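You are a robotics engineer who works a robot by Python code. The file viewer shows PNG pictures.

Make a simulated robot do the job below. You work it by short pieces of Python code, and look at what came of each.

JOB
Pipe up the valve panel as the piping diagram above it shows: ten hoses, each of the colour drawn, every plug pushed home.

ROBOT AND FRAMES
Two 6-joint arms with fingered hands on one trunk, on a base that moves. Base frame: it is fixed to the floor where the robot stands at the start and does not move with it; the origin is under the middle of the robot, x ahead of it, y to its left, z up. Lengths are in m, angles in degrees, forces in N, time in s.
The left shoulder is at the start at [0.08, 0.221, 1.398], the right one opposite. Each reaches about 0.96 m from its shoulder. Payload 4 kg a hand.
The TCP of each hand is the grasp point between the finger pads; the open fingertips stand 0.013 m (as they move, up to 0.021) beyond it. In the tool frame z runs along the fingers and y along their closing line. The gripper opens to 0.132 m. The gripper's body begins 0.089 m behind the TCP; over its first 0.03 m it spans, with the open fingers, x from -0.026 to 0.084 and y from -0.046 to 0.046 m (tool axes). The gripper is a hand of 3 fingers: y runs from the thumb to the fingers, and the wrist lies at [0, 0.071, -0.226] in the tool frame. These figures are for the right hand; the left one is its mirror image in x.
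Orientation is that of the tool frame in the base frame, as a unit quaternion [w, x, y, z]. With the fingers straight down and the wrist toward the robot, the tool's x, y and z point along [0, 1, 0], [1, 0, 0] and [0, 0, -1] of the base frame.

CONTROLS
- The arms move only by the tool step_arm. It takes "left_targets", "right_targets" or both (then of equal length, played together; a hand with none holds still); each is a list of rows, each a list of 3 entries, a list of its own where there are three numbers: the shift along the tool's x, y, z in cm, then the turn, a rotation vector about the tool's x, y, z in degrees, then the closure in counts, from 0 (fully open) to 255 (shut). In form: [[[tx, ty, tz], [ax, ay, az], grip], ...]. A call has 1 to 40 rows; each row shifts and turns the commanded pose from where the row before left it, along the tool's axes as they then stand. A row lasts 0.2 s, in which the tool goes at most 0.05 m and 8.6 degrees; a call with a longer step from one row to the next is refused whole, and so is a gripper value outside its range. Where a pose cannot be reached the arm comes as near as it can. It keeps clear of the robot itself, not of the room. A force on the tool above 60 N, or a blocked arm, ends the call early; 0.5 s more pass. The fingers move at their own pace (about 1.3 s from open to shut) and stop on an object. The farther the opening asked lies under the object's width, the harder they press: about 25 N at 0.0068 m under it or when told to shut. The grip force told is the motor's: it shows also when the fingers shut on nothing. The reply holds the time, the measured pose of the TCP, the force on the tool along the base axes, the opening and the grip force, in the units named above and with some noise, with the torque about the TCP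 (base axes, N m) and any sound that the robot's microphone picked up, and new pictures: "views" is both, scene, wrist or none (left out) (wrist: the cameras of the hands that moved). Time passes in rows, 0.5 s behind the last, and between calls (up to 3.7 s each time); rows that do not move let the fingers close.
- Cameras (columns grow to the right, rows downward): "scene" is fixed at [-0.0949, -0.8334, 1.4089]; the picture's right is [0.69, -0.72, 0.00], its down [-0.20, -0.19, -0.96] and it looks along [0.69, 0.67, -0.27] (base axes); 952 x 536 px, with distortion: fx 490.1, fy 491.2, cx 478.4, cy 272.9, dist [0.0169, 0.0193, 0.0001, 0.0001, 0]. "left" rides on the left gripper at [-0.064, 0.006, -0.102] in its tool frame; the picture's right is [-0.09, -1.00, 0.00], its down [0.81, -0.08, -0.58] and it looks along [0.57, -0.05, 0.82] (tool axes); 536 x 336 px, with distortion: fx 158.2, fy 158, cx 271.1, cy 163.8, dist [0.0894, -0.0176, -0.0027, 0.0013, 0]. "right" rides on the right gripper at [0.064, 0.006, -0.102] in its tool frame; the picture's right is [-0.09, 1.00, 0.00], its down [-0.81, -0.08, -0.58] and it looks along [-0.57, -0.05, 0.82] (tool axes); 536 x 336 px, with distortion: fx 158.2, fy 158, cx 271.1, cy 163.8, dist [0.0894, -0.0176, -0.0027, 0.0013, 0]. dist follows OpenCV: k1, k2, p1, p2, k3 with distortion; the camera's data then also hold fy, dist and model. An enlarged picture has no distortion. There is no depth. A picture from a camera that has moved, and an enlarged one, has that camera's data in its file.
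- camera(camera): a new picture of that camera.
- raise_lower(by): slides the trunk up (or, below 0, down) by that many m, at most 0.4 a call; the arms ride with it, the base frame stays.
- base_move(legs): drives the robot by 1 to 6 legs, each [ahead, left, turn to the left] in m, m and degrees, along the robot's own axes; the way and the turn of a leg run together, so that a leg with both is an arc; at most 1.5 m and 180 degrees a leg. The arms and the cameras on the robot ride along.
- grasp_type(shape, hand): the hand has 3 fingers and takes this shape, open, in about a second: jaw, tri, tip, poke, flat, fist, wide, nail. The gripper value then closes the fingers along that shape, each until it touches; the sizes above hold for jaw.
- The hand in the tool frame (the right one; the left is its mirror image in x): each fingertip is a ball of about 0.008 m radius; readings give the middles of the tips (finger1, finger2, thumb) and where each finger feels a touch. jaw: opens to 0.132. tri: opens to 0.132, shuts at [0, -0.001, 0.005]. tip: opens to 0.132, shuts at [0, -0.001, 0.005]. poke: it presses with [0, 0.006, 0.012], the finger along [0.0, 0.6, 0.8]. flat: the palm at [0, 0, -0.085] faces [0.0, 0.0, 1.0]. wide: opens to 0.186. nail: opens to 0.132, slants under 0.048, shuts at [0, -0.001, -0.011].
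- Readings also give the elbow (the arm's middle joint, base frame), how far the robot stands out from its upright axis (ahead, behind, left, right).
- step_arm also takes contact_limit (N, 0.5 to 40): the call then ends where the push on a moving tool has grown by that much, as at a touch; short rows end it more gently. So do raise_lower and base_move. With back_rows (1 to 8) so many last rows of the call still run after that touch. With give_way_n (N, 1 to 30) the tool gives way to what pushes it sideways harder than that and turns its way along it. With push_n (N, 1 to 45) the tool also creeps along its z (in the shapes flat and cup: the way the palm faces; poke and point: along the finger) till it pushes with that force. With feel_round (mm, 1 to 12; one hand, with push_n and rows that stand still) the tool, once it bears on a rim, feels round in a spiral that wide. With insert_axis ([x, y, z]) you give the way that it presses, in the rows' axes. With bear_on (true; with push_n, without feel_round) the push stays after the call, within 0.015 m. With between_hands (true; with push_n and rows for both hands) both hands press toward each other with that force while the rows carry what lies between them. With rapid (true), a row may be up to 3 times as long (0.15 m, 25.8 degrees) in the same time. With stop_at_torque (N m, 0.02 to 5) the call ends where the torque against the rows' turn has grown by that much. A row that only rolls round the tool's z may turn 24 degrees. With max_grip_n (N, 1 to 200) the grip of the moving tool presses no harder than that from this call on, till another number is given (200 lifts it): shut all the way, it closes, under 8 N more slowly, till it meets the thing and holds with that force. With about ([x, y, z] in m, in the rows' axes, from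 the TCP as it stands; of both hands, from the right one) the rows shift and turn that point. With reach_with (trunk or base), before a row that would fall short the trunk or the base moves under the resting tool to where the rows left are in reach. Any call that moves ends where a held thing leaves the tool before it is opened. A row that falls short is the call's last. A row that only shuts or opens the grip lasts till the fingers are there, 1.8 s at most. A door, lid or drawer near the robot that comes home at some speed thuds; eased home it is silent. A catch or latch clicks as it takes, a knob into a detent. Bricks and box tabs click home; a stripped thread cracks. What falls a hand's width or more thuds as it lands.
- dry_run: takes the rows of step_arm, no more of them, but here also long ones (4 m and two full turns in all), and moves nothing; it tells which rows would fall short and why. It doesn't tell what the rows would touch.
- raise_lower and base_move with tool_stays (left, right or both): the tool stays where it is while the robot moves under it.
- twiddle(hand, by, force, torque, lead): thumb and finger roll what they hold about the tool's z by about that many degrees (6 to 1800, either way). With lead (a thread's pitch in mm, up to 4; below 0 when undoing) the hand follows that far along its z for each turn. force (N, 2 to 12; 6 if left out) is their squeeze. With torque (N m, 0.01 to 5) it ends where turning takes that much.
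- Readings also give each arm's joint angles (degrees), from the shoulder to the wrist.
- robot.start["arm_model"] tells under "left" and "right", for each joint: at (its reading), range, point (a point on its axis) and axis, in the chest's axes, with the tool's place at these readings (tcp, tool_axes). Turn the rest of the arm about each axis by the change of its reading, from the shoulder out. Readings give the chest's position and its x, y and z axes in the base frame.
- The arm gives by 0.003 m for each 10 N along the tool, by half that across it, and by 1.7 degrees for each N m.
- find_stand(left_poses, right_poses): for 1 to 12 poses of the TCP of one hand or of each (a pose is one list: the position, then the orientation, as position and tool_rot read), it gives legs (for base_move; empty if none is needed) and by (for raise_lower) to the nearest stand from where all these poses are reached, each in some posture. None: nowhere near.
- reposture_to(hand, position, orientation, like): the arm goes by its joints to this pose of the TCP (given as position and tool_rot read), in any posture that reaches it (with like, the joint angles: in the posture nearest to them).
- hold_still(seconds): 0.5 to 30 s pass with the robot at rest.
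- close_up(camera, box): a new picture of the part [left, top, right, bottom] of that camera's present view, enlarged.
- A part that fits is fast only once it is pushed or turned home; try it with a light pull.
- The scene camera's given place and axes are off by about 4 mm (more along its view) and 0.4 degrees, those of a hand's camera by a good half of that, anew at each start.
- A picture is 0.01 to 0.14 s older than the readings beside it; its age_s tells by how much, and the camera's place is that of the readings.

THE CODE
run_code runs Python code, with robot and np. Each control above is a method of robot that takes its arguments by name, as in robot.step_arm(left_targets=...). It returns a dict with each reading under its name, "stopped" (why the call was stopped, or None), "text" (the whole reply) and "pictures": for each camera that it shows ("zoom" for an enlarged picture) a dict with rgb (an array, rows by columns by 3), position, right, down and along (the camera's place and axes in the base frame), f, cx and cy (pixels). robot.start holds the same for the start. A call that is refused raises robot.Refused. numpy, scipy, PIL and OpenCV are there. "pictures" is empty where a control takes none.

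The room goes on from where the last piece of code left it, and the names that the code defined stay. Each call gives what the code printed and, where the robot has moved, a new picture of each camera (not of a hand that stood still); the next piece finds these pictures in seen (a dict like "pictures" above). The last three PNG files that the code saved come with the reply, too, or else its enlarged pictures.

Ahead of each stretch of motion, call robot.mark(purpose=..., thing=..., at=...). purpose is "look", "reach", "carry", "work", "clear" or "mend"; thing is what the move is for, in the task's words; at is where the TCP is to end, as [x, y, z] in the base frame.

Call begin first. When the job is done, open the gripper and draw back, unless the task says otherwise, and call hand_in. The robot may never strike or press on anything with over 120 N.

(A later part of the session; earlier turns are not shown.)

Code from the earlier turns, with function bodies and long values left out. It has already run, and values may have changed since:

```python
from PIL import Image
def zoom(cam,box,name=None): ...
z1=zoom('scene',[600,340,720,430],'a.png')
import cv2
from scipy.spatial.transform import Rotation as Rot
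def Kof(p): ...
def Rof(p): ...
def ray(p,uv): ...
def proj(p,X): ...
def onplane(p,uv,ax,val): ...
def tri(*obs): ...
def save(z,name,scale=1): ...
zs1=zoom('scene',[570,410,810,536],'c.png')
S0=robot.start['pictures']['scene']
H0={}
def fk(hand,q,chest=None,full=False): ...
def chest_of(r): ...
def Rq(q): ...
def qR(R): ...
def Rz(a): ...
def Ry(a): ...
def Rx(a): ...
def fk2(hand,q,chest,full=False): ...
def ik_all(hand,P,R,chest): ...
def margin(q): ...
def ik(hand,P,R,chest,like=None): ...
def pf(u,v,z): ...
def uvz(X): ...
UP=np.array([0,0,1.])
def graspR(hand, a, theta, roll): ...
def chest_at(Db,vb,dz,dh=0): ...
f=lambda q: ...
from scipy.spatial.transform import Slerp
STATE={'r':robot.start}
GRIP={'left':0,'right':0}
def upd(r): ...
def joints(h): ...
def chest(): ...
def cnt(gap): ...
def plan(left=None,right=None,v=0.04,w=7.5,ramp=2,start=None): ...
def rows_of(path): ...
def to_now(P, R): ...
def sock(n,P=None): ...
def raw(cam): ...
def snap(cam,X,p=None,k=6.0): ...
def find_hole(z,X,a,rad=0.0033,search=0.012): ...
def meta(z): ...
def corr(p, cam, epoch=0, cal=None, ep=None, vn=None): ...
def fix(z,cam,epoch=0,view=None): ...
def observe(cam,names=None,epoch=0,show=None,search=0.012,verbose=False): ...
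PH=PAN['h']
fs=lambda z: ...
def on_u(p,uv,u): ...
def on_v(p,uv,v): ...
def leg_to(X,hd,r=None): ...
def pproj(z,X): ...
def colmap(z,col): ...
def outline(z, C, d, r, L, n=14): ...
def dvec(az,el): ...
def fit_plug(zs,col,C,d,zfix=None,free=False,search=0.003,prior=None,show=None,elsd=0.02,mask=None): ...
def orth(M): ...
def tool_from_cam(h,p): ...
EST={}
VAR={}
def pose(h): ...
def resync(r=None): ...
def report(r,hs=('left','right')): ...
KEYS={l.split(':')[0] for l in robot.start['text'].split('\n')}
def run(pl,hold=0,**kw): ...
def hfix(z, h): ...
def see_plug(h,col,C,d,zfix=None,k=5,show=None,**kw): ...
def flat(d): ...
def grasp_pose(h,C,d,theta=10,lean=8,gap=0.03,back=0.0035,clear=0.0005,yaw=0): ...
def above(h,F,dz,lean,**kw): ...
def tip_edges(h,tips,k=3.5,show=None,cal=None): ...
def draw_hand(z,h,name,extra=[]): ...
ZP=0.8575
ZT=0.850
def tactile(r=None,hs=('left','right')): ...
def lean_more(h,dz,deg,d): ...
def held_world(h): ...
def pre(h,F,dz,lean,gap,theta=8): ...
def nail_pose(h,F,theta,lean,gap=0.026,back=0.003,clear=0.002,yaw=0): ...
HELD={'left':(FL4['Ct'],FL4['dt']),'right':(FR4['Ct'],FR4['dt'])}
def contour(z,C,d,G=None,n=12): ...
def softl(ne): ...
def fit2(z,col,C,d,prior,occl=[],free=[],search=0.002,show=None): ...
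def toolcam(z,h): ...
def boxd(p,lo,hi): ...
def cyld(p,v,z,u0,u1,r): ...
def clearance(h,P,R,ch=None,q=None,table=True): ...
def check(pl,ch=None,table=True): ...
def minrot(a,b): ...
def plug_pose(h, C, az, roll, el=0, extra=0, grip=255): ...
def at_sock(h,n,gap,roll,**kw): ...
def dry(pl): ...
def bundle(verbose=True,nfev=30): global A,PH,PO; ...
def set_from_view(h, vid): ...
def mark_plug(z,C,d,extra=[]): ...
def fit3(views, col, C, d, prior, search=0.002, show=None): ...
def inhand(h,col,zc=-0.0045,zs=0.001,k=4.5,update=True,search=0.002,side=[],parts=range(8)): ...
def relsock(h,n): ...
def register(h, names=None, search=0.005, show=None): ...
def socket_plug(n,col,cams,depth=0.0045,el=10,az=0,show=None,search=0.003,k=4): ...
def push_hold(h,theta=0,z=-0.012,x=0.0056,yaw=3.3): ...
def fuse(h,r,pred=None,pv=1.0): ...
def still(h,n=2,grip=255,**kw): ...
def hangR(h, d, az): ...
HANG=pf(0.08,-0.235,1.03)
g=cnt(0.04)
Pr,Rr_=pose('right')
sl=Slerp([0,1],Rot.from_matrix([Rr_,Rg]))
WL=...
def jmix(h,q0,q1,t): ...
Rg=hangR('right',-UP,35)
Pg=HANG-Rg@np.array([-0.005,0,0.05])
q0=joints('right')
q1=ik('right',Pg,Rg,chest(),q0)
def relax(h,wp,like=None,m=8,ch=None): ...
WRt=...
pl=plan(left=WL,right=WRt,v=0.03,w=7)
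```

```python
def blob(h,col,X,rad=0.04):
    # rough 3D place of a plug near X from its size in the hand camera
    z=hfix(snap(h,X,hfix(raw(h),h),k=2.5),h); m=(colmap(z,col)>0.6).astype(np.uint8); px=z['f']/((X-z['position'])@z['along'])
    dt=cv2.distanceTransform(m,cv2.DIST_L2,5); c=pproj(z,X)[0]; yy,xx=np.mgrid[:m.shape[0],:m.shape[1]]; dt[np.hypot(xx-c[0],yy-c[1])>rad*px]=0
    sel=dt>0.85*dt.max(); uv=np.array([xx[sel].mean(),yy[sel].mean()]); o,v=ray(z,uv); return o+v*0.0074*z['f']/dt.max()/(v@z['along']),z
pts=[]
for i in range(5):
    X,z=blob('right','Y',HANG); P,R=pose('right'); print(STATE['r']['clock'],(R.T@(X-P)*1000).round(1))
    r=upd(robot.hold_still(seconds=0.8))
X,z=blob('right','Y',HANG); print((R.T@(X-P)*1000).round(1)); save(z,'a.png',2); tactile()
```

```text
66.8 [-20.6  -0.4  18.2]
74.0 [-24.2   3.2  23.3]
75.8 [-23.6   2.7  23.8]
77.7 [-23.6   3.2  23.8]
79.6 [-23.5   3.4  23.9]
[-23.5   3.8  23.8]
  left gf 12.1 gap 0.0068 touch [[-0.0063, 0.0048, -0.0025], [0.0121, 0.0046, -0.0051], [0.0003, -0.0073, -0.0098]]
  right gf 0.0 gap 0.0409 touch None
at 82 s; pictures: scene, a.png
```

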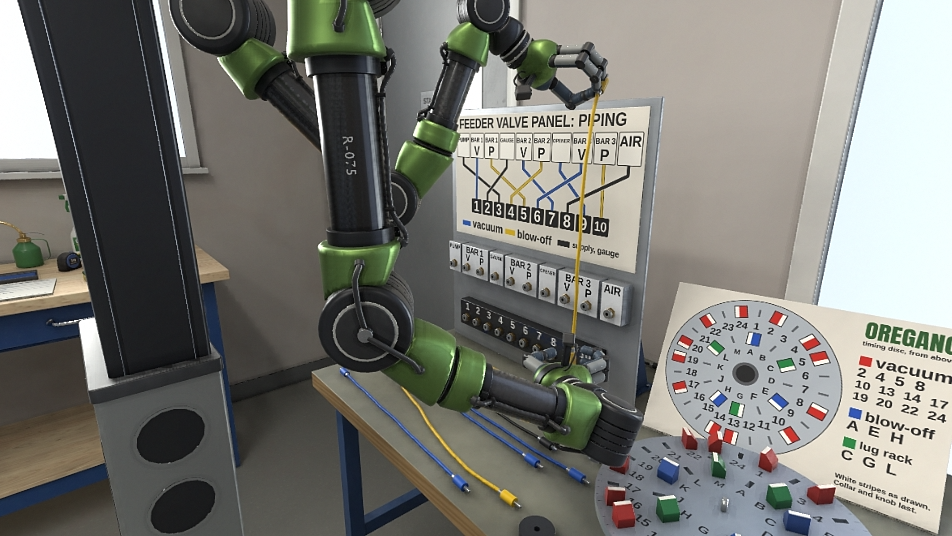

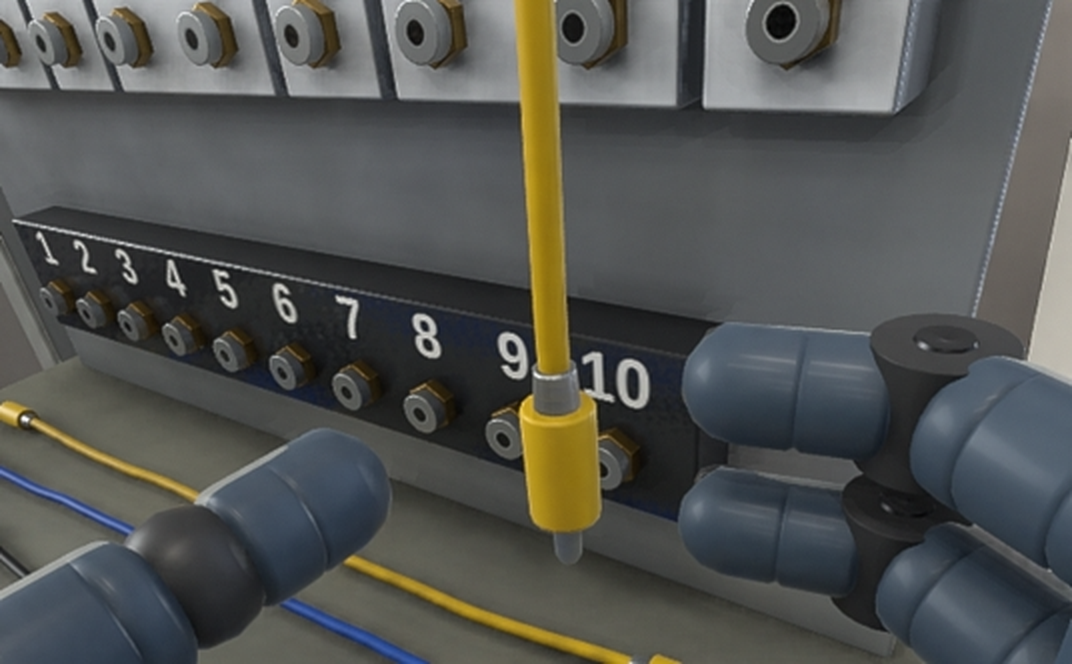

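```python
def free_plug(h,col,X,d,k=5,search=0.003,side=[],zs=0.02,show=None):
    views=[]
    for c in [h]+side:
        fx=(lambda q:fs(q)) if c=='scene' else (lambda q:hfix(q,c)); views.append((fx(snap(c,X,fx(raw(c)),k=k if c==h else 6)),[],range(8),1))
    F=fit3(views,col,X,d,lambda C_,d_:np.r_[(C_-X)/zs,(d_-d)/0.15],search=search); P,R=pose(h); F['Ct']=R.T@(F['C']-P); F['dt']=R.T@F['d']
    print(h,'free plug uvz',uvz(F['C']),'d',F['d'].round(3),'tool',(F['Ct']*1000).round(1),F['dt'].round(3),F['n'],'rms %.2f'%F['rms'])
    if show: im=Image.fromarray(F['im']); im.resize((im.width*2,im.height*2)).save(show)
    return F
register('right')
F=free_plug('right','Y',X,-UP); F=free_plug('right','Y',F['C'],F['d'],search=0.0015)
Rg=hangR('right',F['d'],33); Pg=F['C']-Rg@np.array([-0.0042,0,-0.0075])
pl=plan(right=[(Pg-Rg[:,2]*0.015,Rg,cnt(0.034)),(Pg,Rg,cnt(0.027))],v=0.008,w=2); check(pl)
robot.mark(purpose='reach',thing='yellow hose',at=Pg.tolist())
r=run(pl); register('right')
F=free_plug('right','Y',F['C'],F['d'],k=4.5,show='a.png')
save(snap('scene',F['C'],fs(raw('scene')),k=8),'b.png')
```

```text
right registered ['AIR', 'B3P', 'B3V', '9', 'OPEN', '8', 'B2P', '7', '6'] shift [1.  0.4 0.4] 0.08 deg max res 0.7
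right free plug uvz [ 0.0867 -0.2434  1.0233] d [-0.016 -0.039 -0.999] tool [-12.1   4.1  39.7] [-0.999  0.024 -0.033] [6] rms 0.23
right free plug uvz [ 0.0961 -0.253   1.0322] d [-0.013  0.065 -0.998] tool [-3.2  6.5 26.5] [-0.998 -0.066  0.021] [11] rms 0.32
right rows 7 min margin 10 at 0 jump 2 end q [ 26.  -3.   0.  68.  89. -99. -23.] clear [(40.6, 'disc', 'wrist', 4), (77.5, 'sAIR', 'rdj', 7), (82.8, 'upblock', 'rdj', 7), (103.0, 'sign', 'rk', 7)]
hands apart 0.366
t 91.8 stopped stopped in row 1 (left hand): the held thing left the tool; the commanded pose is now the measured one chest z 1.5846 ["right joints allow a turn about the tool's z of: [190.0, -140.0]", 'stopped in row 1 (left hand): the held thing left the tool; the commanded pose is now the measured one']
  right uvz [ 0.1225 -0.2637  1.0351] F [-0.2, 0.3, 0.6] M [0.01, -0.03, -0.03] gap 0.0409 gf 0.0 q [32.3, -6.1, 0.0, 72.9, 82.8, -106.1, -24.4]
  err right [-34.1 -11.   -1.4] mm 4.39 deg
right registered ['AIR', 'B3P', 'B3V', '10', '9', 'OPEN', '8', 'B2P', '7'] shift [1.3 0.4 0.3] 0.07 deg max res 0.6
right free plug uvz [ 0.1033 -0.2585  1.0379] d [ 0.057  0.065 -0.996] tool [ 2.5  6.5 17.4] [-0.996 -0.029  0.082] [9] rms 0.50
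at 92 s; pictures: scene, left, a.png, b.png
```

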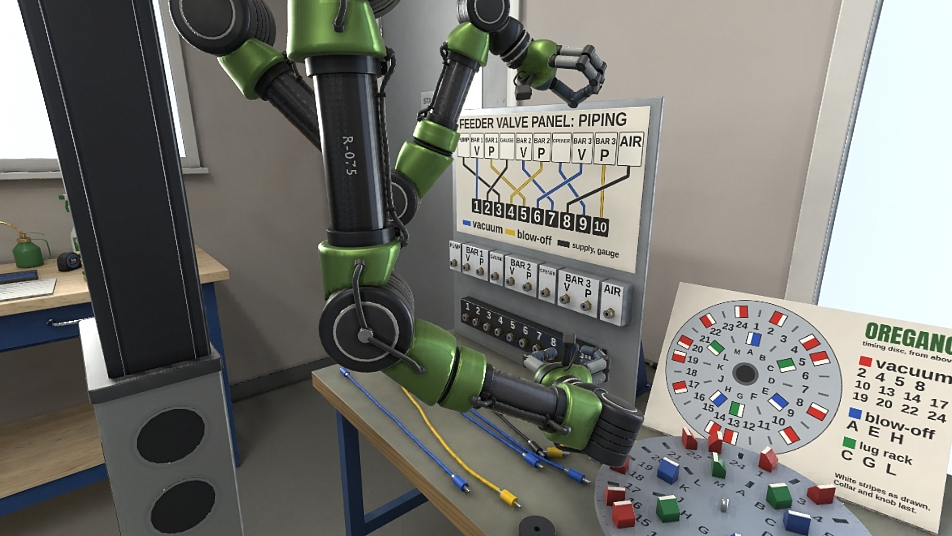

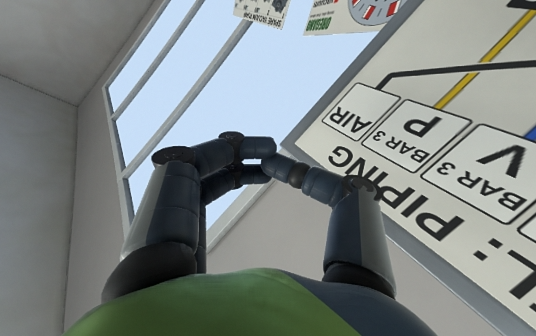

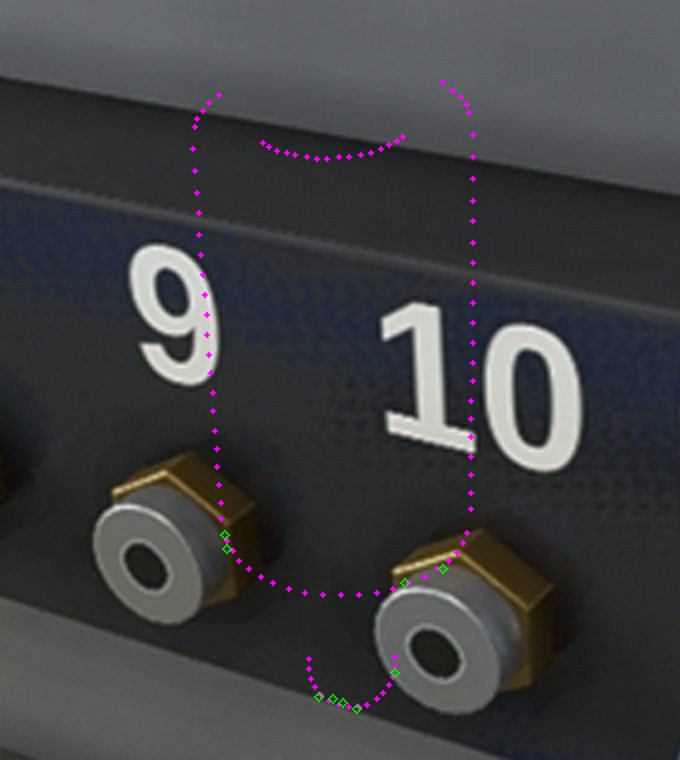

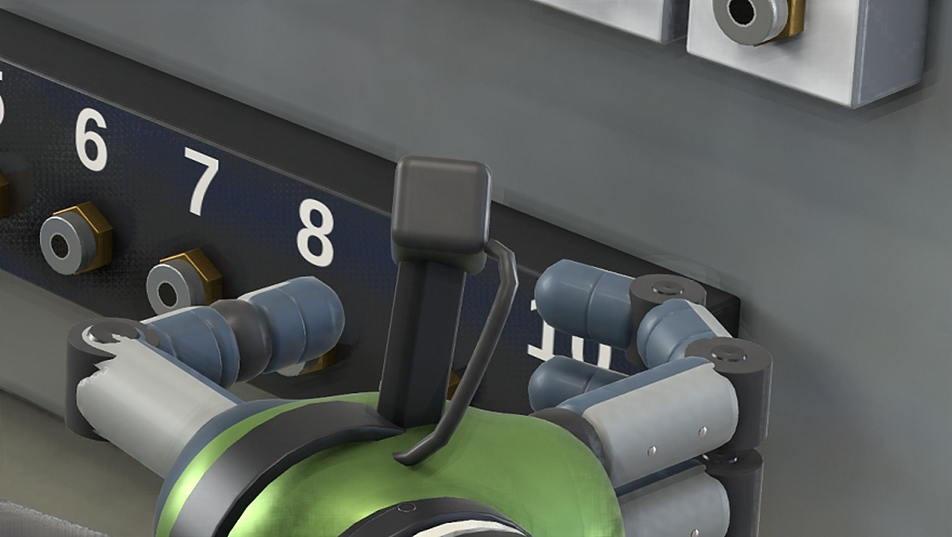

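```python
resync(); register('right')
save(raw('right'),'a.png',2)
save(zoom('scene',[440,380,660,520]),'b.png')
save(zoom('right',[120,130,360,300]),'c.png',2)
print(STATE['r']['text'])
```

```text
right registered ['AIR', 'B3P', 'B3V', '10', '9', 'OPEN', '8', 'B2P', '7'] shift [1.3 0.4 0.3] 0.07 deg max res 0.7
clock: 91.8
left_position: [0.6698, -0.3761, 1.482]
left_tool_rot: [0.448, 0.804, -0.165, 0.355]
left_contact_force: [0.2, -0.3, -0.5]
left_moment: [-0.02, 0.0, 0.0]
left_finger_gap: 0.0002
left_grasp_force: 11.7
left_shape: nail
left_fingertips: [[-0.0121, 0.0027, -0.0123], [0.0122, 0.003, -0.0135], [0.0005, -0.0033, -0.015]]
left_joint angles: [-38.3, 35.5, 0.0, 123.0, -17.3, -110.4, -63.2]
left_elbow: [0.4162, -0.1122, 1.301]
right_position: [0.5881, -0.3914, 1.0351]
right_tool_rot: [-0.178, 0.685, 0.177, 0.684]
right_contact_force: [-0.2, 0.3, 0.6]
right_moment: [0.01, -0.03, -0.03]
right_finger_gap: 0.0409
right_grasp_force: 0.0
right_shape: nail
right_fingertips: [[0.0114, 0.0275, -0.0113], [-0.0121, 0.0274, -0.0107], [0.0004, -0.0292, -0.0119]]
right_joint angles: [32.3, -6.1, 0.0, 72.9, 82.8, -106.1, -24.4]
right_elbow: [0.1891, -0.3768, 1.2089]
right joints allow a turn about the tool's z of: [190.0, -140.0]
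trunk travel left (down, up): [-0.836, 0.004]
robot x, y, heading: [0.14, -0.1482, -6.2]
stands out: [0.578, 0.29, 0.32, 0.432]
chest position: [0.1388, -0.1517, 1.5846]
chest axes: [[0.9942, -0.1077, -0.0019], [0.1077, 0.9942, 0.001], [0.0018, -0.0012, 1.0]]
stopped in row 1 (left hand): the held thing left the tool; the commanded pose is now the measured one
at 92 s; pictures: a.png, b.png, c.png
```

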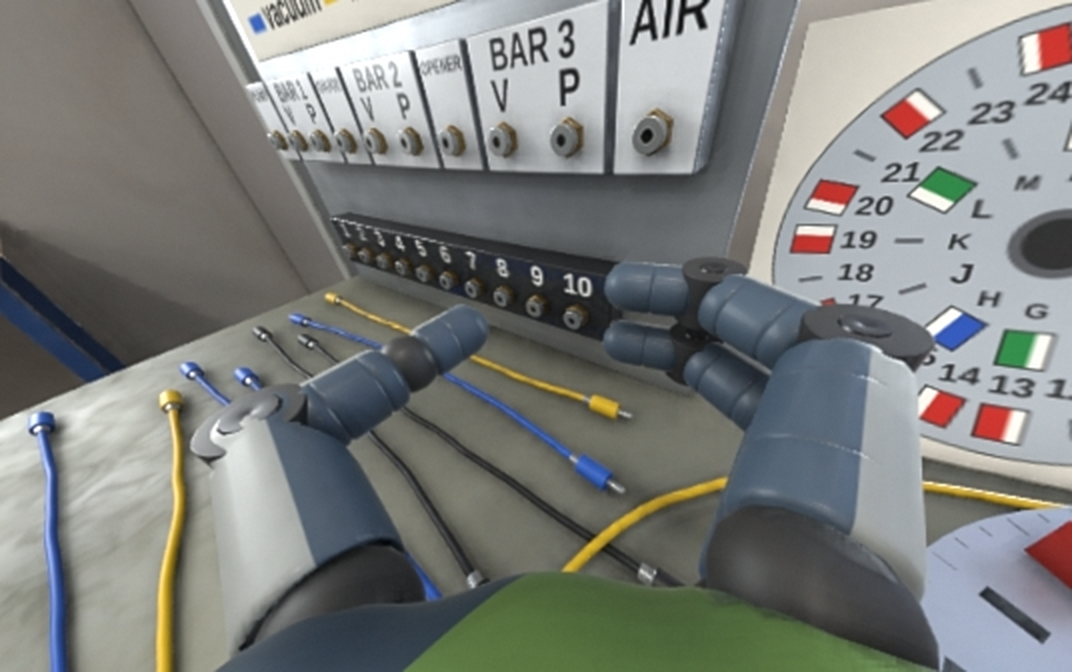

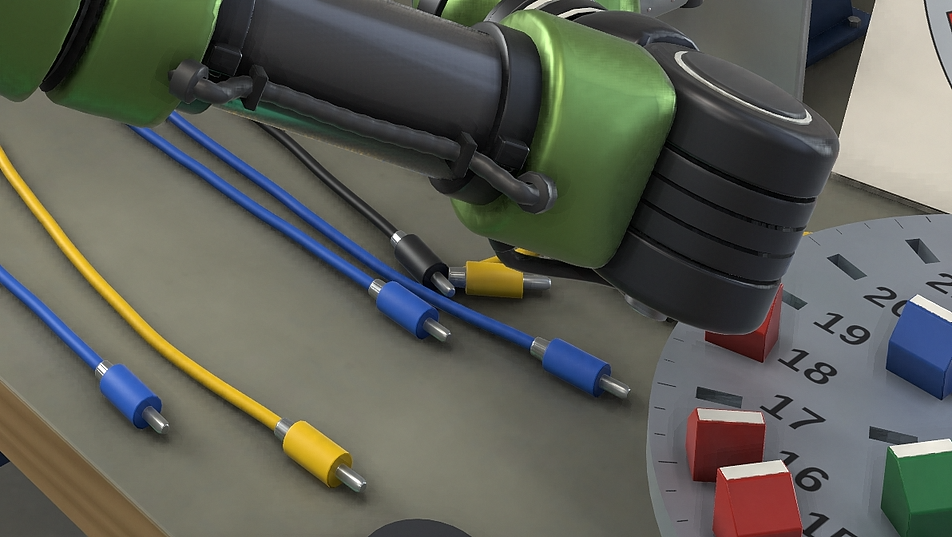

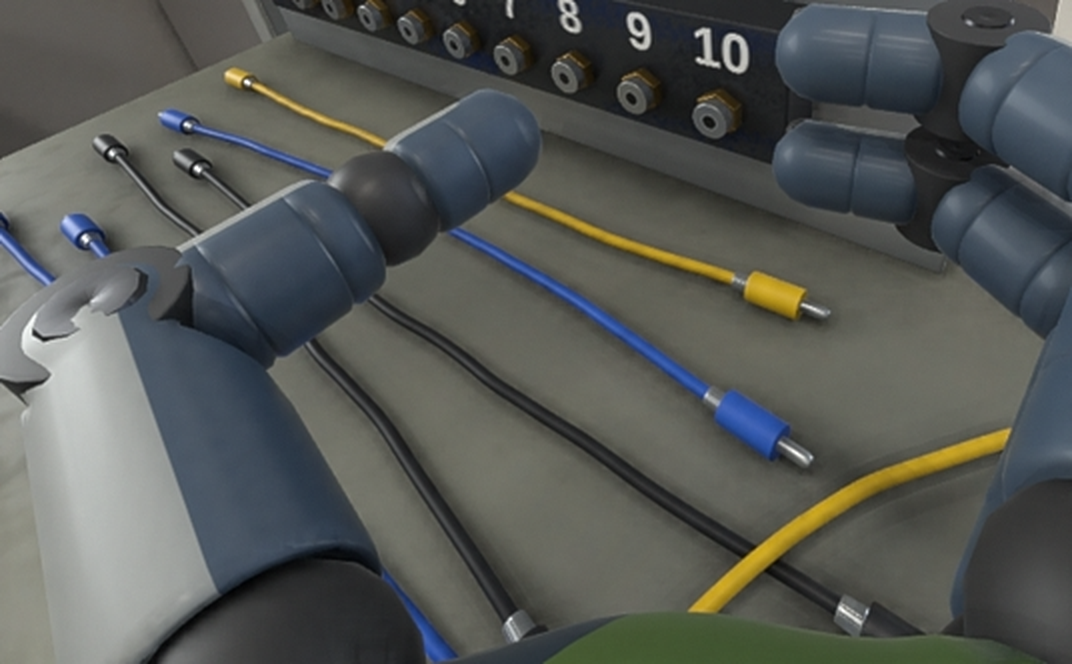

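```python
def hover(h,C,d,dz=0.05,lean=13,theta=2,gap=0.027):
    R=graspR(h,flat(d),theta,lean); return (np.array(C)-flat(d)*0.004+[0,0,dz],R,cnt(gap))
def jway(h,end,Xs,ts,m=8):
    q0=joints(h); q1=ik(h,end[0],end[1],chest()); out=[]
    for X,t in zip(Xs,ts):
        P,R=jmix(h,q0,q1,t); out.append(relax(h,(P if X is None else X,R,end[2]),q0+(q1-q0)*t,m))
    return out+[end]
GRIP['left']=250
eL=hover('left',H0['Y3']['lc'],H0['Y3']['ld'],0.045,14); eR=hover('right',H0['Y3']['rc'],H0['Y3']['rd'],0.045,14)
WL=jway('left',eL,[pf(0.13,-0.08,1.32),pf(0.21,0.1,1.08)],[0.33,0.7]); WRt=jway('right',eR,[pf(0.2,-0.28,1.01),pf(0.28,-0.30,0.97)],[0.33,0.7])
pl=plan(left=WL,right=WRt,v=0.042,w=7.5); check(pl)
if dry(pl):
    robot.mark(purpose='reach',thing='yellow hose',at=H0['Y3']['rc'].tolist())
    r=run(pl,max_grip_n=6)
    save(zoom('scene',[500,380,700,500]),'a.png'); save(raw('right'),'b.png',2); save(raw('left'),'c.png',2)
```

```text
left rows 21 min margin 1 at 7 jump 8 end q [   2.  -12.    0.   97.   -6. -110.   -8.] clear [(54.1, 'table', 'ttip', 21), (60.1, 'plate', 'tk', 0), (174.5, 's2', 'fk', 21), (175.1, 'sB1P', 'fk', 17)]
right rows 21 min margin 6 at 10 jump 6 end q [   0.  -22.    0.  105.   -3. -108.   -2.] clear [(48.6, 'disc', 'wrist', 0), (54.1, 'table', 'ttip', 21), (108.9, 'sAIR', 'rdj', 0), (114.5, 'upblock', 'rdj', 0)]
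hands apart 0.285
right hand would fall short: row 13, 14, 15, 16, 17, 18 (row 13: the arm would meet the robot's body; short by 0.006 m and 3.0 degrees; another posture of the arm reaches the last pose; with reach_with the robot looks for a place from which the rows are in reach)
left fingertips at the last pose, as now bent (base frame): [[0.517, 0.038, 0.916], [0.522, 0.061, 0.918], [0.513, 0.051, 0.918]]
right fingertips at the last pose, as now bent (base frame): [[0.425, -0.401, 0.921], [0.423, -0.425, 0.922], [0.369, -0.41, 0.909]]
at 92 s; pictures: scene
```

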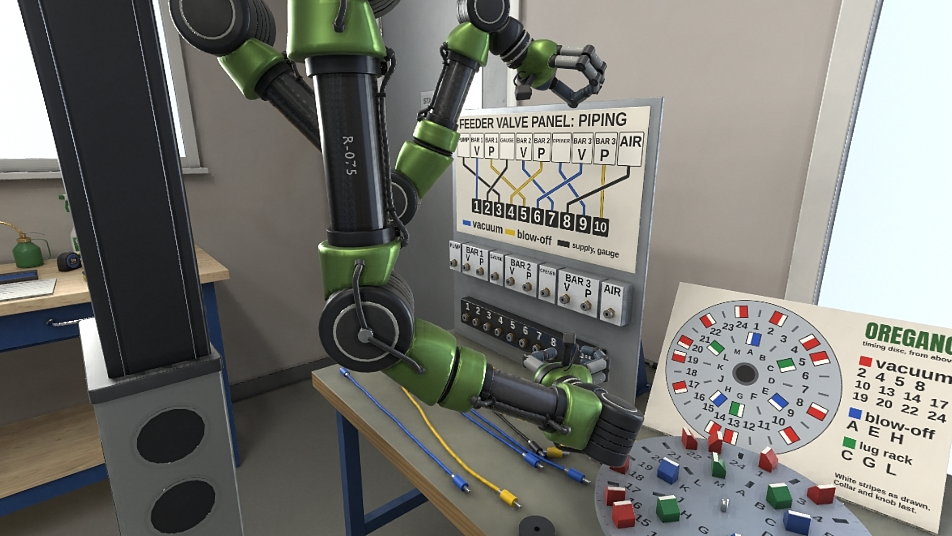

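```python
WL=jway('left',eL,[pf(0.12,-0.08,1.30),pf(0.20,0.1,1.06)],[0.33,0.7],m=12); WRt=jway('right',eR,[pf(0.15,-0.25,1.0),pf(0.225,-0.27,0.94)],[0.35,0.72])
pl=plan(left=WL,right=WRt,v=0.042,w=7.5); check(pl)
if dry(pl):
    robot.mark(purpose='reach',thing='yellow hose',at=H0['Y3']['rc'].tolist())
    r=run(pl,max_grip_n=6)
    save(zoom('scene',[500,380,700,500]),'a.png'); save(raw('right'),'b.png',2); save(raw('left'),'c.png',2)
```

```text
left rows 21 min margin 4 at 8 jump 7 end q [   2.  -12.    0.   97.   -6. -110.   -8.] clear [(54.1, 'table', 'ttip', 21), (60.1, 'plate', 'tk', 0), (168.3, 'sGAUGE', 'fdj', 14), (169.2, 'sB1P', 'fk', 16)]
right rows 21 min margin 7 at 10 jump 5 end q [   0.  -22.    0.  105.   -3. -108.   -2.] clear [(48.6, 'disc', 'wrist', 0), (54.1, 'table', 'ttip', 21), (108.4, 'sAIR', 'rdj', 2), (114.4, 'upblock', 'rdj', 1)]
hands apart 0.250
t 97.4 stopped None chest z 1.5842 ["left joints allow a turn about the tool's z of: [150.0, -130.0]", "right joints allow a turn about the tool's z of: [60.0, -160.0]"]
  left uvz [0.2379 0.1662 0.9042] F [-1.0, -0.5, 0.7] M [-0.01, -0.01, -0.05] gap 0.0262 gf 0.0 q [1.5, -12.6, 0.0, 97.3, -5.3, -110.0, -7.9]
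  right uvz [ 0.3078 -0.3046  0.9028] F [0.3, -0.1, 0.0] M [0.01, -0.03, 0.0] gap 0.0262 gf 0.0 q [0.9, -22.9, 0.0, 105.1, -3.3, -107.7, -2.7]
  err left [ 1.3 -0.8  0.2] mm 0.21 deg
  err right [-0.9 -0.4 -1.2] mm 0.47 deg
at 97 s; pictures: scene, right, left, a.png, b.png, c.png
```

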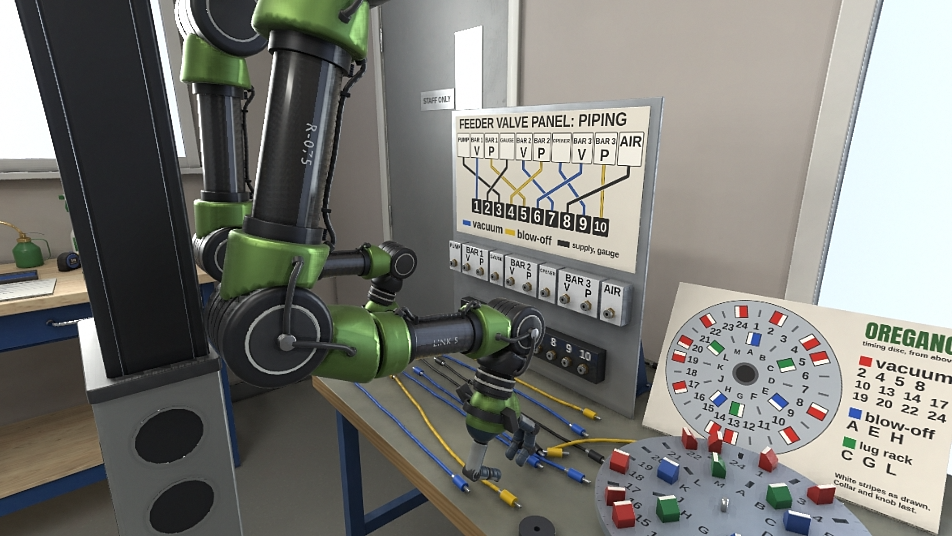

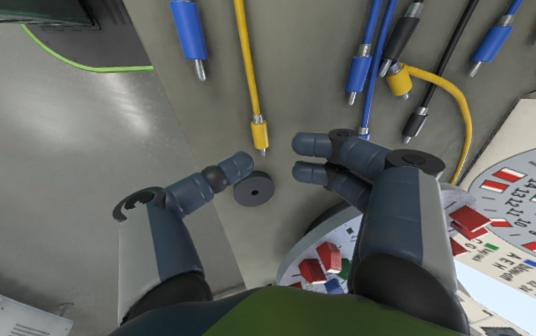

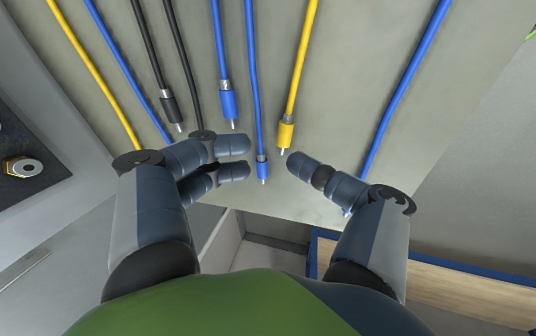

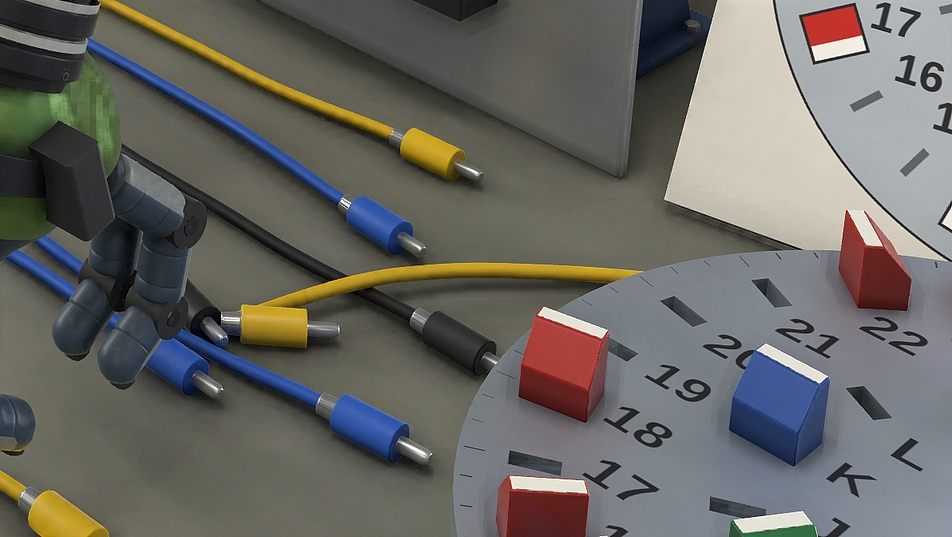

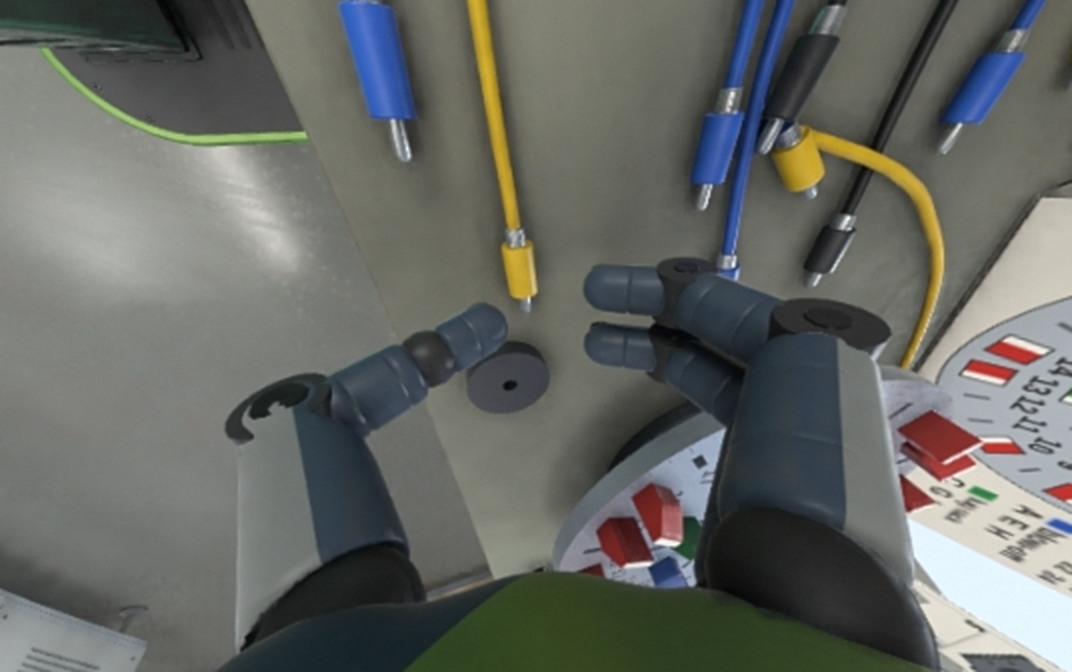

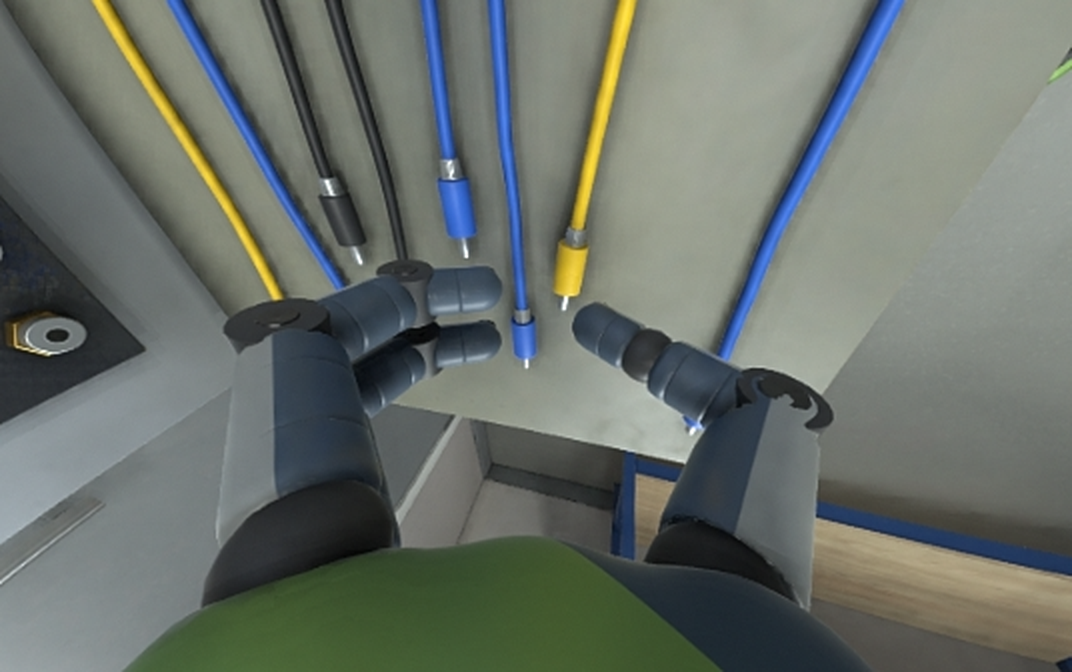

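```python
def table_plug(h,col,C,d,k=4.5,search=0.004):
    z=hfix(snap(h,C,hfix(raw(h),h),k=k),h); d=flat(d); P,R=pose(h)
    oc=[(pproj(z,P+R@T)[0],0.009*z['f']/((P+R@T-z['position'])@z['along'])) for T in np.array(STATE['r'][h+'_fingertips'])]
    pr=lambda C_,d_:np.r_[(C_[2]-ZP)/0.0001,d_[2]/0.01,(C_-C)[:2]/0.02,(d_-d)[:2]/0.3]
    F=fit3([(z,oc,range(7),1)],col,np.r_[C[:2],ZP],d,pr,search=search); F=fit3([(z,oc,range(8),1)],col,F['C'],F['d'],pr,search=0.0014)
    F['Ct']=R.T@(F['C']-P); F['dt']=R.T@F['d']
    print(h,'table plug',uvz(F['C']),'az %.1f'%np.degrees(np.arctan2(F['d'][1],F['d'][0])-PH),'moved',((F['C']-C)*1000).round(1),'tool',(F['Ct']*1000).round(1),F['n'],'rms %.2f'%F['rms']); return F
def showF(Fs,name='a.png',k=1.3):
    im=Image.fromarray(np.hstack([F['im'] for F in Fs])); im.resize((int(im.width*k),int(im.height*k))).save(name)
FL=table_plug('left','Y',H0['Y3']['lc'],H0['Y3']['ld']); FR=table_plug('right','Y',H0['Y3']['rc'],H0['Y3']['rd']); showF([FL,FR])
ims=[]
for h,v in(('right',-0.24),('right',-0.30),('left',0.2),('left',0.28)):
    X=pf(0.375,v,ZT); z=hfix(snap(h,X,hfix(raw(h),h),k=6),h); im=z['rgb'].copy()
    for u in(0.370,0.375,0.380):
        for vv in np.arange(-0.012,0.0121,0.003): cv2.circle(im,tuple(int(round(a)) for a in pproj(z,pf(u,v+vv,ZT))[0]),1,(255,0,0),-1)
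    ims.append(im)
Image.fromarray(np.vstack([np.hstack(ims[:2]),np.hstack(ims[2:])])).save('b.png')
for h,v,az in(('left',0.16,90),('right',-0.19,-90),('right',-0.29,-90),('left',0.12,90)):
    for ln in(22,30):
        R=graspR(h,dvec(PH+np.radians(az),0),8,ln); P=pf(0.375,v,0.87); q=ik(h,P,R,chest()); print(h,v,ln,q.round(),dry(plan(**{h:[(P,R,200)]})))
```

```text
left table plug [0.2423 0.1704 0.8574] az 82.5 moved [-3.5 -0.  -1.6] tool [  2.2 -16.2  44.2] [89] rms 0.36
right table plug [ 0.3086 -0.3101  0.8575] az -87.6 moved [-2.  -1.8 -1.5] tool [ -3.8 -12.1  43.8] [87] rms 0.25
left 0.16 22 [ -9. -34.   0. 105.  -3. -90.  14.] True
left 0.16 30 [-12. -38.   0. 106.  -4. -79.  18.] True
right -0.19 22 [-46. -27.   0. 101.   9. -92.  49.] True
right -0.19 30 [-54. -29.   0. 102.   5. -84.  57.] True
right -0.29 22 [-14. -34.   0. 105.  -1. -90.  19.] True
right -0.29 30 [-19. -38.   0. 105.  -3. -79.  24.] True
left 0.12 22 [-25. -32.   0. 104.   2. -91.  29.] True
left 0.12 30 [-32. -36.   0. 105.   0. -81.  37.] True
at 97 s; pictures: scene, a.png, b.png
```

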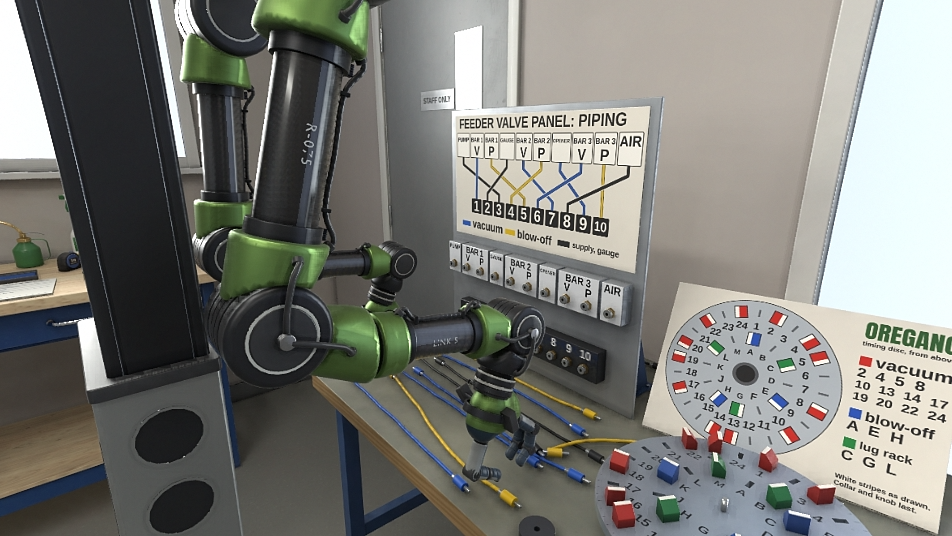

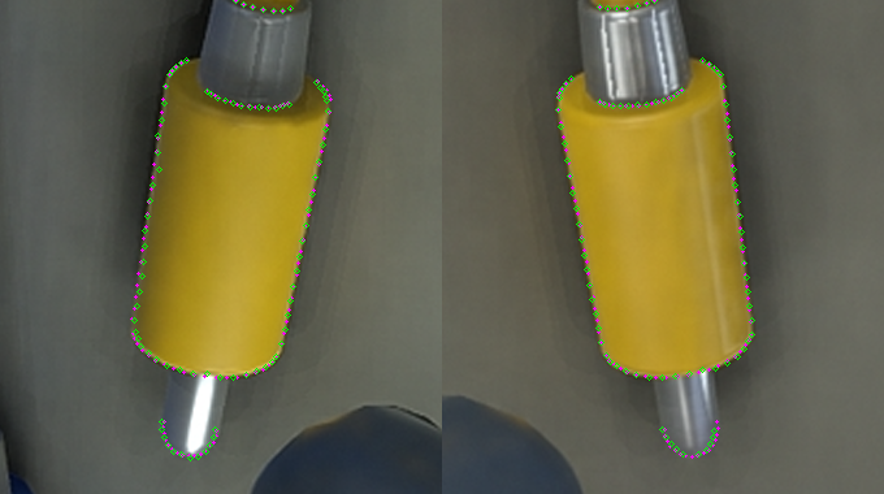

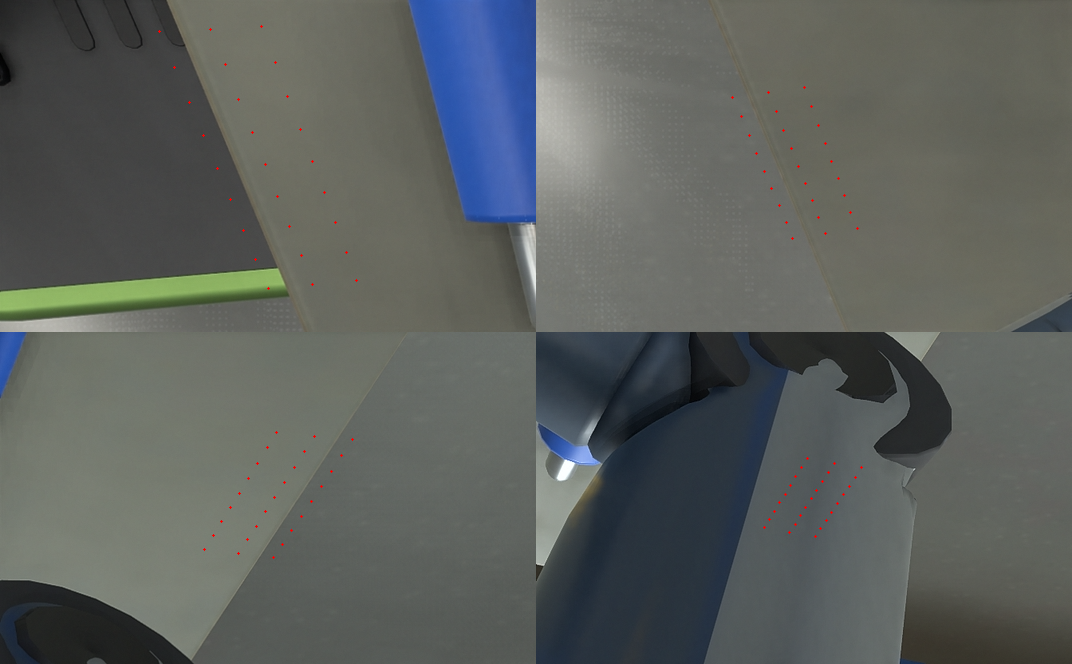

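```python
EDGE=0.3778
def pick_pose(h,F,theta=2,lean=5,gap=0.026,x=0.0048,clear=0.0003,yaw=0,dy=0):
    d=flat(F['d']); R=graspR(h,Rz(np.radians(yaw))@d,theta,lean); sx=-1 if h=='left' else 1; w=gap/2+0.008
    nails=np.array([[sx*0.005,-w,-0.002],[-sx*0.005,-w,-0.002],[sx*0.017,w-0.003,-0.0022],[-sx*0.017,w-0.003,-0.0022]])@R.T
    pz=ZT+clear-nails[:,2].min()
    a=R@np.array([-sx*x,-0.0003+dy,0]); t=(ZP-pz-a[2])/R[2,2]; P=F['C']-a-R[:,2]*t; P[2]=pz
    return (P,R,cnt(gap))
def close_on(hs,force=6,push=3):
    zr=[[[0,0,0],[0,0,0],255]]*2
    r=upd(robot.step_arm(**{h+'_targets':zr for h in hs},push_n=push,max_grip_n=force))
    for h in hs: GRIP[h]=255; fuse(h,r,EST[h][0]-[0,0,0.001],VAR[h]+0.0005**2)
    report(r,hs); tactile(hs=hs); return r
def report(r,hs=('left','right')):
    extra=[l for l in r['text'].split('\n') if l.split(':')[0] not in KEYS and 'joints allow' not in l and '_touch' not in l]
    print('t',r['clock'],'stopped',r['stopped'],'chest z',r['chest position'][2],extra)
    for h in hs: print(' ',h,'uvz',uvz(EST[h][0]),'F',r[h+'_contact_force'],'M',r[h+'_moment'],'gap',r[h+'_finger_gap'],'gf',r[h+'_grasp_force'],'q',np.round(r[h+'_joint angles']).astype(int).tolist())
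gl=pick_pose('left',FL,2,7); gr=pick_pose('right',FR,2,3)
up=lambda g,dz,h,F,ln:(g[0]+[0,0,dz],graspR(h,flat(F['d']),2,ln),g[2])
pl=plan(left=[up(gl,0.018,'left',FL,9),gl],right=[up(gr,0.018,'right',FR,7),gr],v=0.012,w=3); check(pl)
if dry(pl):
    r=run(pl); tactile(); close_on(['left','right'])
    for h,F in(('left',FL),('right',FR)): P,R=pose(h); HELD[h]=(R.T@(F['C']-P),R.T@F['d']); print(HELD[h])
    showF([inhand(h,'Y',zc=HELD[h][0][2],zs=0.0005) for h in('left','right')])
```

```text
left rows 7 min margin 5 at 0 jump 3 end q [   0.   -6.    0.   81.   -6. -108.   -7.] clear [(3.2, 'table', 'ttip', 7), (158.4, 'sB1P', 'wrist', 7), (161.5, 'sB1V', 'wrist', 7), (167.1, 'sGAUGE', 'wrist', 7)]
right rows 7 min margin 4 at 6 jump 4 end q [   1.  -13.    0.   87.   -4. -111.   -2.] clear [(2.8, 'table', 'ttip', 7), (72.7, 'disc', 'body1', 7), (209.7, 'sAIR', 'wrist', 7), (221.4, 'upblock', 'wrist', 7)]
hands apart 0.302
t 99.3 stopped None chest z 1.5829 []
  left uvz [0.2426 0.1668 0.8514] F [-0.2, -0.1, 0.9] M [-0.03, 0.03, 0.0] gap 0.0258 gf 0.2 q [1, -6, 0, 82, -6, -108, -8]
  right uvz [ 0.3078 -0.3059  0.8501] F [0.0, 0.6, 1.0] M [0.01, -0.02, 0.02] gap 0.0262 gf 0.1 q [1, -14, 0, 88, -4, -111, -3]
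  err left [-0.6  1.1  0.4] mm 0.29 deg
  err right [ 0.2 -0.3  0.5] mm 0.37 deg
  left gf 0.2 gap 0.0258 touch [None, None, [-0.0058, -0.0211, -0.0007]]
  right gf 0.1 gap 0.0262 touch [None, None, [0.0049, -0.0215, -0.0006]]
t 101.6 stopped None chest z 1.5835 ['left_mean force: [0.46, -0.53, 2.48]', 'right_mean force: [-0.85, -0.26, 2.91]']
  left uvz [0.2428 0.1667 0.8503] F [1.0, -0.5, 4.0] M [0.03, -0.05, 0.0] gap 0.0092 gf 6.2 q [1, -6, 0, 82, -6, -108, -8]
  right uvz [ 0.3079 -0.3063  0.8489] F [0.3, 1.2, 3.9] M [-0.04, 0.01, -0.01] gap 0.0084 gf 6.1 q [1, -13, 0, 87, -4, -111, -3]
  left gf 6.2 gap 0.0092 touch [[-0.0077, 0.0077, -0.009], [0.0104, 0.0072, -0.0085], [0.0007, -0.0055, -0.011]]
  right gf 6.1 gap 0.0084 touch [[0.007, 0.0078, -0.0099], [-0.0111, 0.0053, -0.0092], [-0.0012, -0.0052, -0.0104]]
(array([ 0.004 ,  0.0008, -0.007 ]), array([ 0.9989, -0.0019,  0.0477]))
(array([-0.0041, -0.0004, -0.0086]), array([-0.9993, -0.0063,  0.0357]))
left in hand C [ 4.1  0.2 -6.5] tilt 2.5 yaw -1.9 tip [30.5 -0.6 -5.3] rms 0.50 [55]
right in hand C [-4.7  0.3 -8.7] tilt 2.3 yaw -4.7 tip [-31.   -1.9  -7.6] rms 0.46 [58]
at 102 s; pictures: scene, right, left, a.png
```

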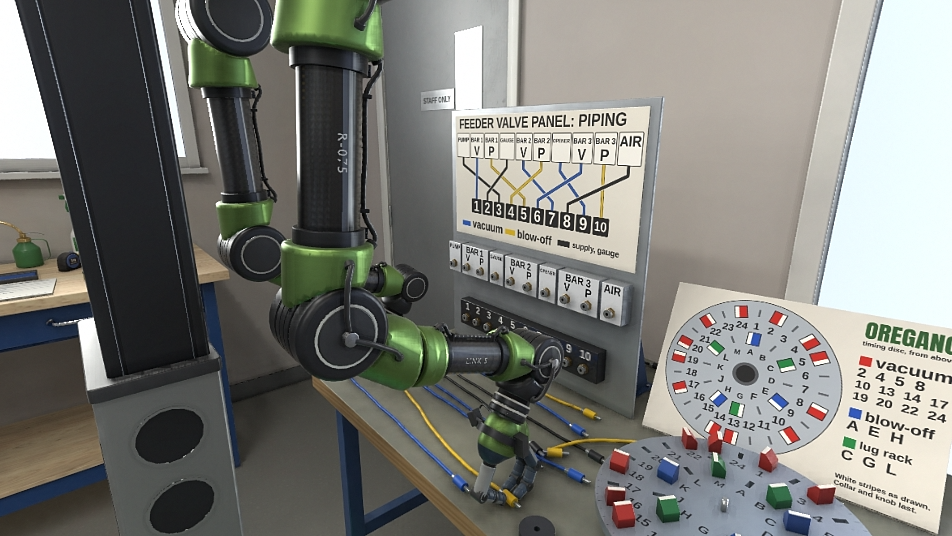

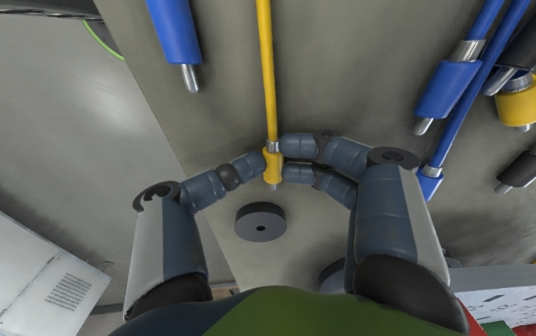

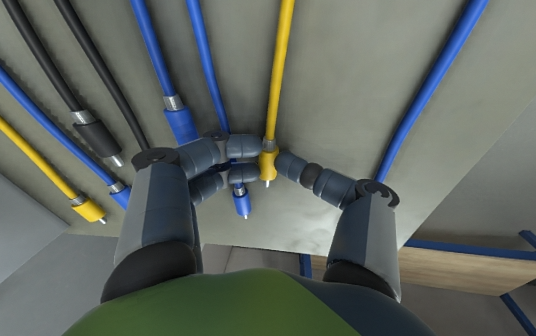

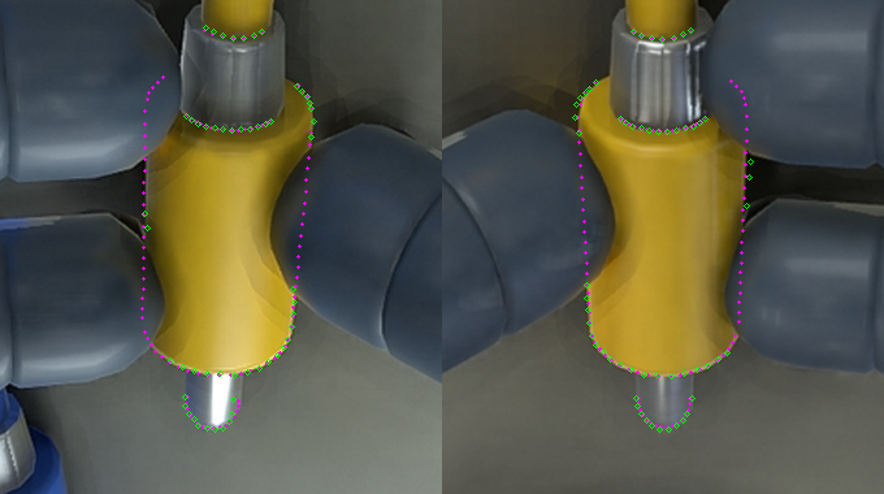

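```python
def edge_pose(h,v,zt,theta=7,lean=24,du=0.0005,dz=0,x=0.0055):
    d=dvec(PH+np.radians(90 if h=='left' else -90),0); R=graspR(h,d,theta,lean); sx=1 if h=='left' else -1
    return (pf(EDGE+du,v,ZP+dz)-R@np.array([sx*x,0.0005,zt]),R,255)
def lifted(h,C,az,lean,theta=3):
    R=graspR(h,dvec(PH+np.radians(az),0),theta,lean); return (np.array(C)-R@HELD[h][0],R,255)
cl,cr=uvz(FL['C']),uvz(FR['C']); VL,VR=0.172,-0.298
WL=[lifted('left',pf(cl[0],cl[1],0.872),83,9),lifted('left',pf(cl[0]+0.03,cl[1],0.92),85,20),lifted('left',pf(0.365,VL,0.92),90,26),edge_pose('left',VL,-0.005,dz=0.005)]
WRt=[lifted('right',pf(cr[0],cr[1]+0.002,0.872),-88,6),lifted('right',pf(cr[0]+0.012,cr[1]+0.008,0.92),-89,18),lifted('right',pf(0.372,VR,0.92),-90,26),edge_pose('right',VR,-0.005,dz=0.005)]
pl=plan(left=WL,right=WRt,v=0.02,w=5); check(pl,table=False)
if dry(pl):
    robot.mark(purpose='work',thing='yellow hose plugs, seat them in the fingers on the table edge',at=WRt[-1][0].tolist())
    r=run(pl); tactile()
    showF([inhand(h,'Y',zc=-0.0055,zs=0.001,search=0.003) for h in('left','right')])
    for h in('left','right'): print(uvz(held_world(h)[0]))
```

```text
left rows 14 min margin 6 at 2 jump 7 end q [ -5. -35.   0. 103.  -4. -85.   9.] clear [(158.3, 'sB1P', 'wrist', 0), (161.3, 'sB1V', 'wrist', 0), (167.1, 'sGAUGE', 'wrist', 0), (171.7, 'upblock', 'wrist', 0)]
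right rows 14 min margin 4 at 0 jump 6 end q [-13. -34.   0. 103.  -2. -85.  17.] clear [(71.7, 'disc', 'body1', 0), (209.7, 'sAIR', 'wrist', 0), (221.4, 'upblock', 'wrist', 0), (223.2, 'sB3P', 'wrist', 0)]
hands apart 0.268
t 105.7 stopped None chest z 1.5833 []
  left uvz [0.3766 0.1672 0.8557] F [0.2, 0.0, -0.6] M [0.0, -0.01, -0.03] gap 0.0078 gf 6.3 q [-4, -35, 0, 103, -4, -84, 9]
  right uvz [ 0.3765 -0.2932  0.8568] F [0.6, -0.6, -0.5] M [-0.01, 0.0, -0.03] gap 0.0068 gf 6.3 q [-12, -35, 0, 103, -2, -85, 16]
  err left [-0.1  0.1 -1.4] mm 0.32 deg
  err right [-0.1 -0.1 -0.4] mm 0.26 deg
  left gf 6.3 gap 0.0078 touch [[-0.0078, 0.0057, -0.0038], [0.0082, 0.0055, -0.0047], [0.0002, -0.0058, -0.0102]]
  right gf 6.3 gap 0.0068 touch [[0.0104, 0.0058, -0.0071], [-0.0087, 0.0056, -0.0059], [-0.0008, -0.0064, -0.0091]]
left in hand C [ 5.4 -0.6 -3.3] tilt 2.8 yaw -2.7 tip [31.8 -1.9 -2. ] rms 0.61 [58]
right in hand C [-6.7  0.1 -5. ] tilt -3.7 yaw -7.9 tip [-32.8  -3.5  -6.7] rms 0.39 [58]
[0.3788 0.1722 0.8591]
[ 0.3788 -0.2993  0.862 ]
at 106 s; pictures: scene, right, left, a.png
```

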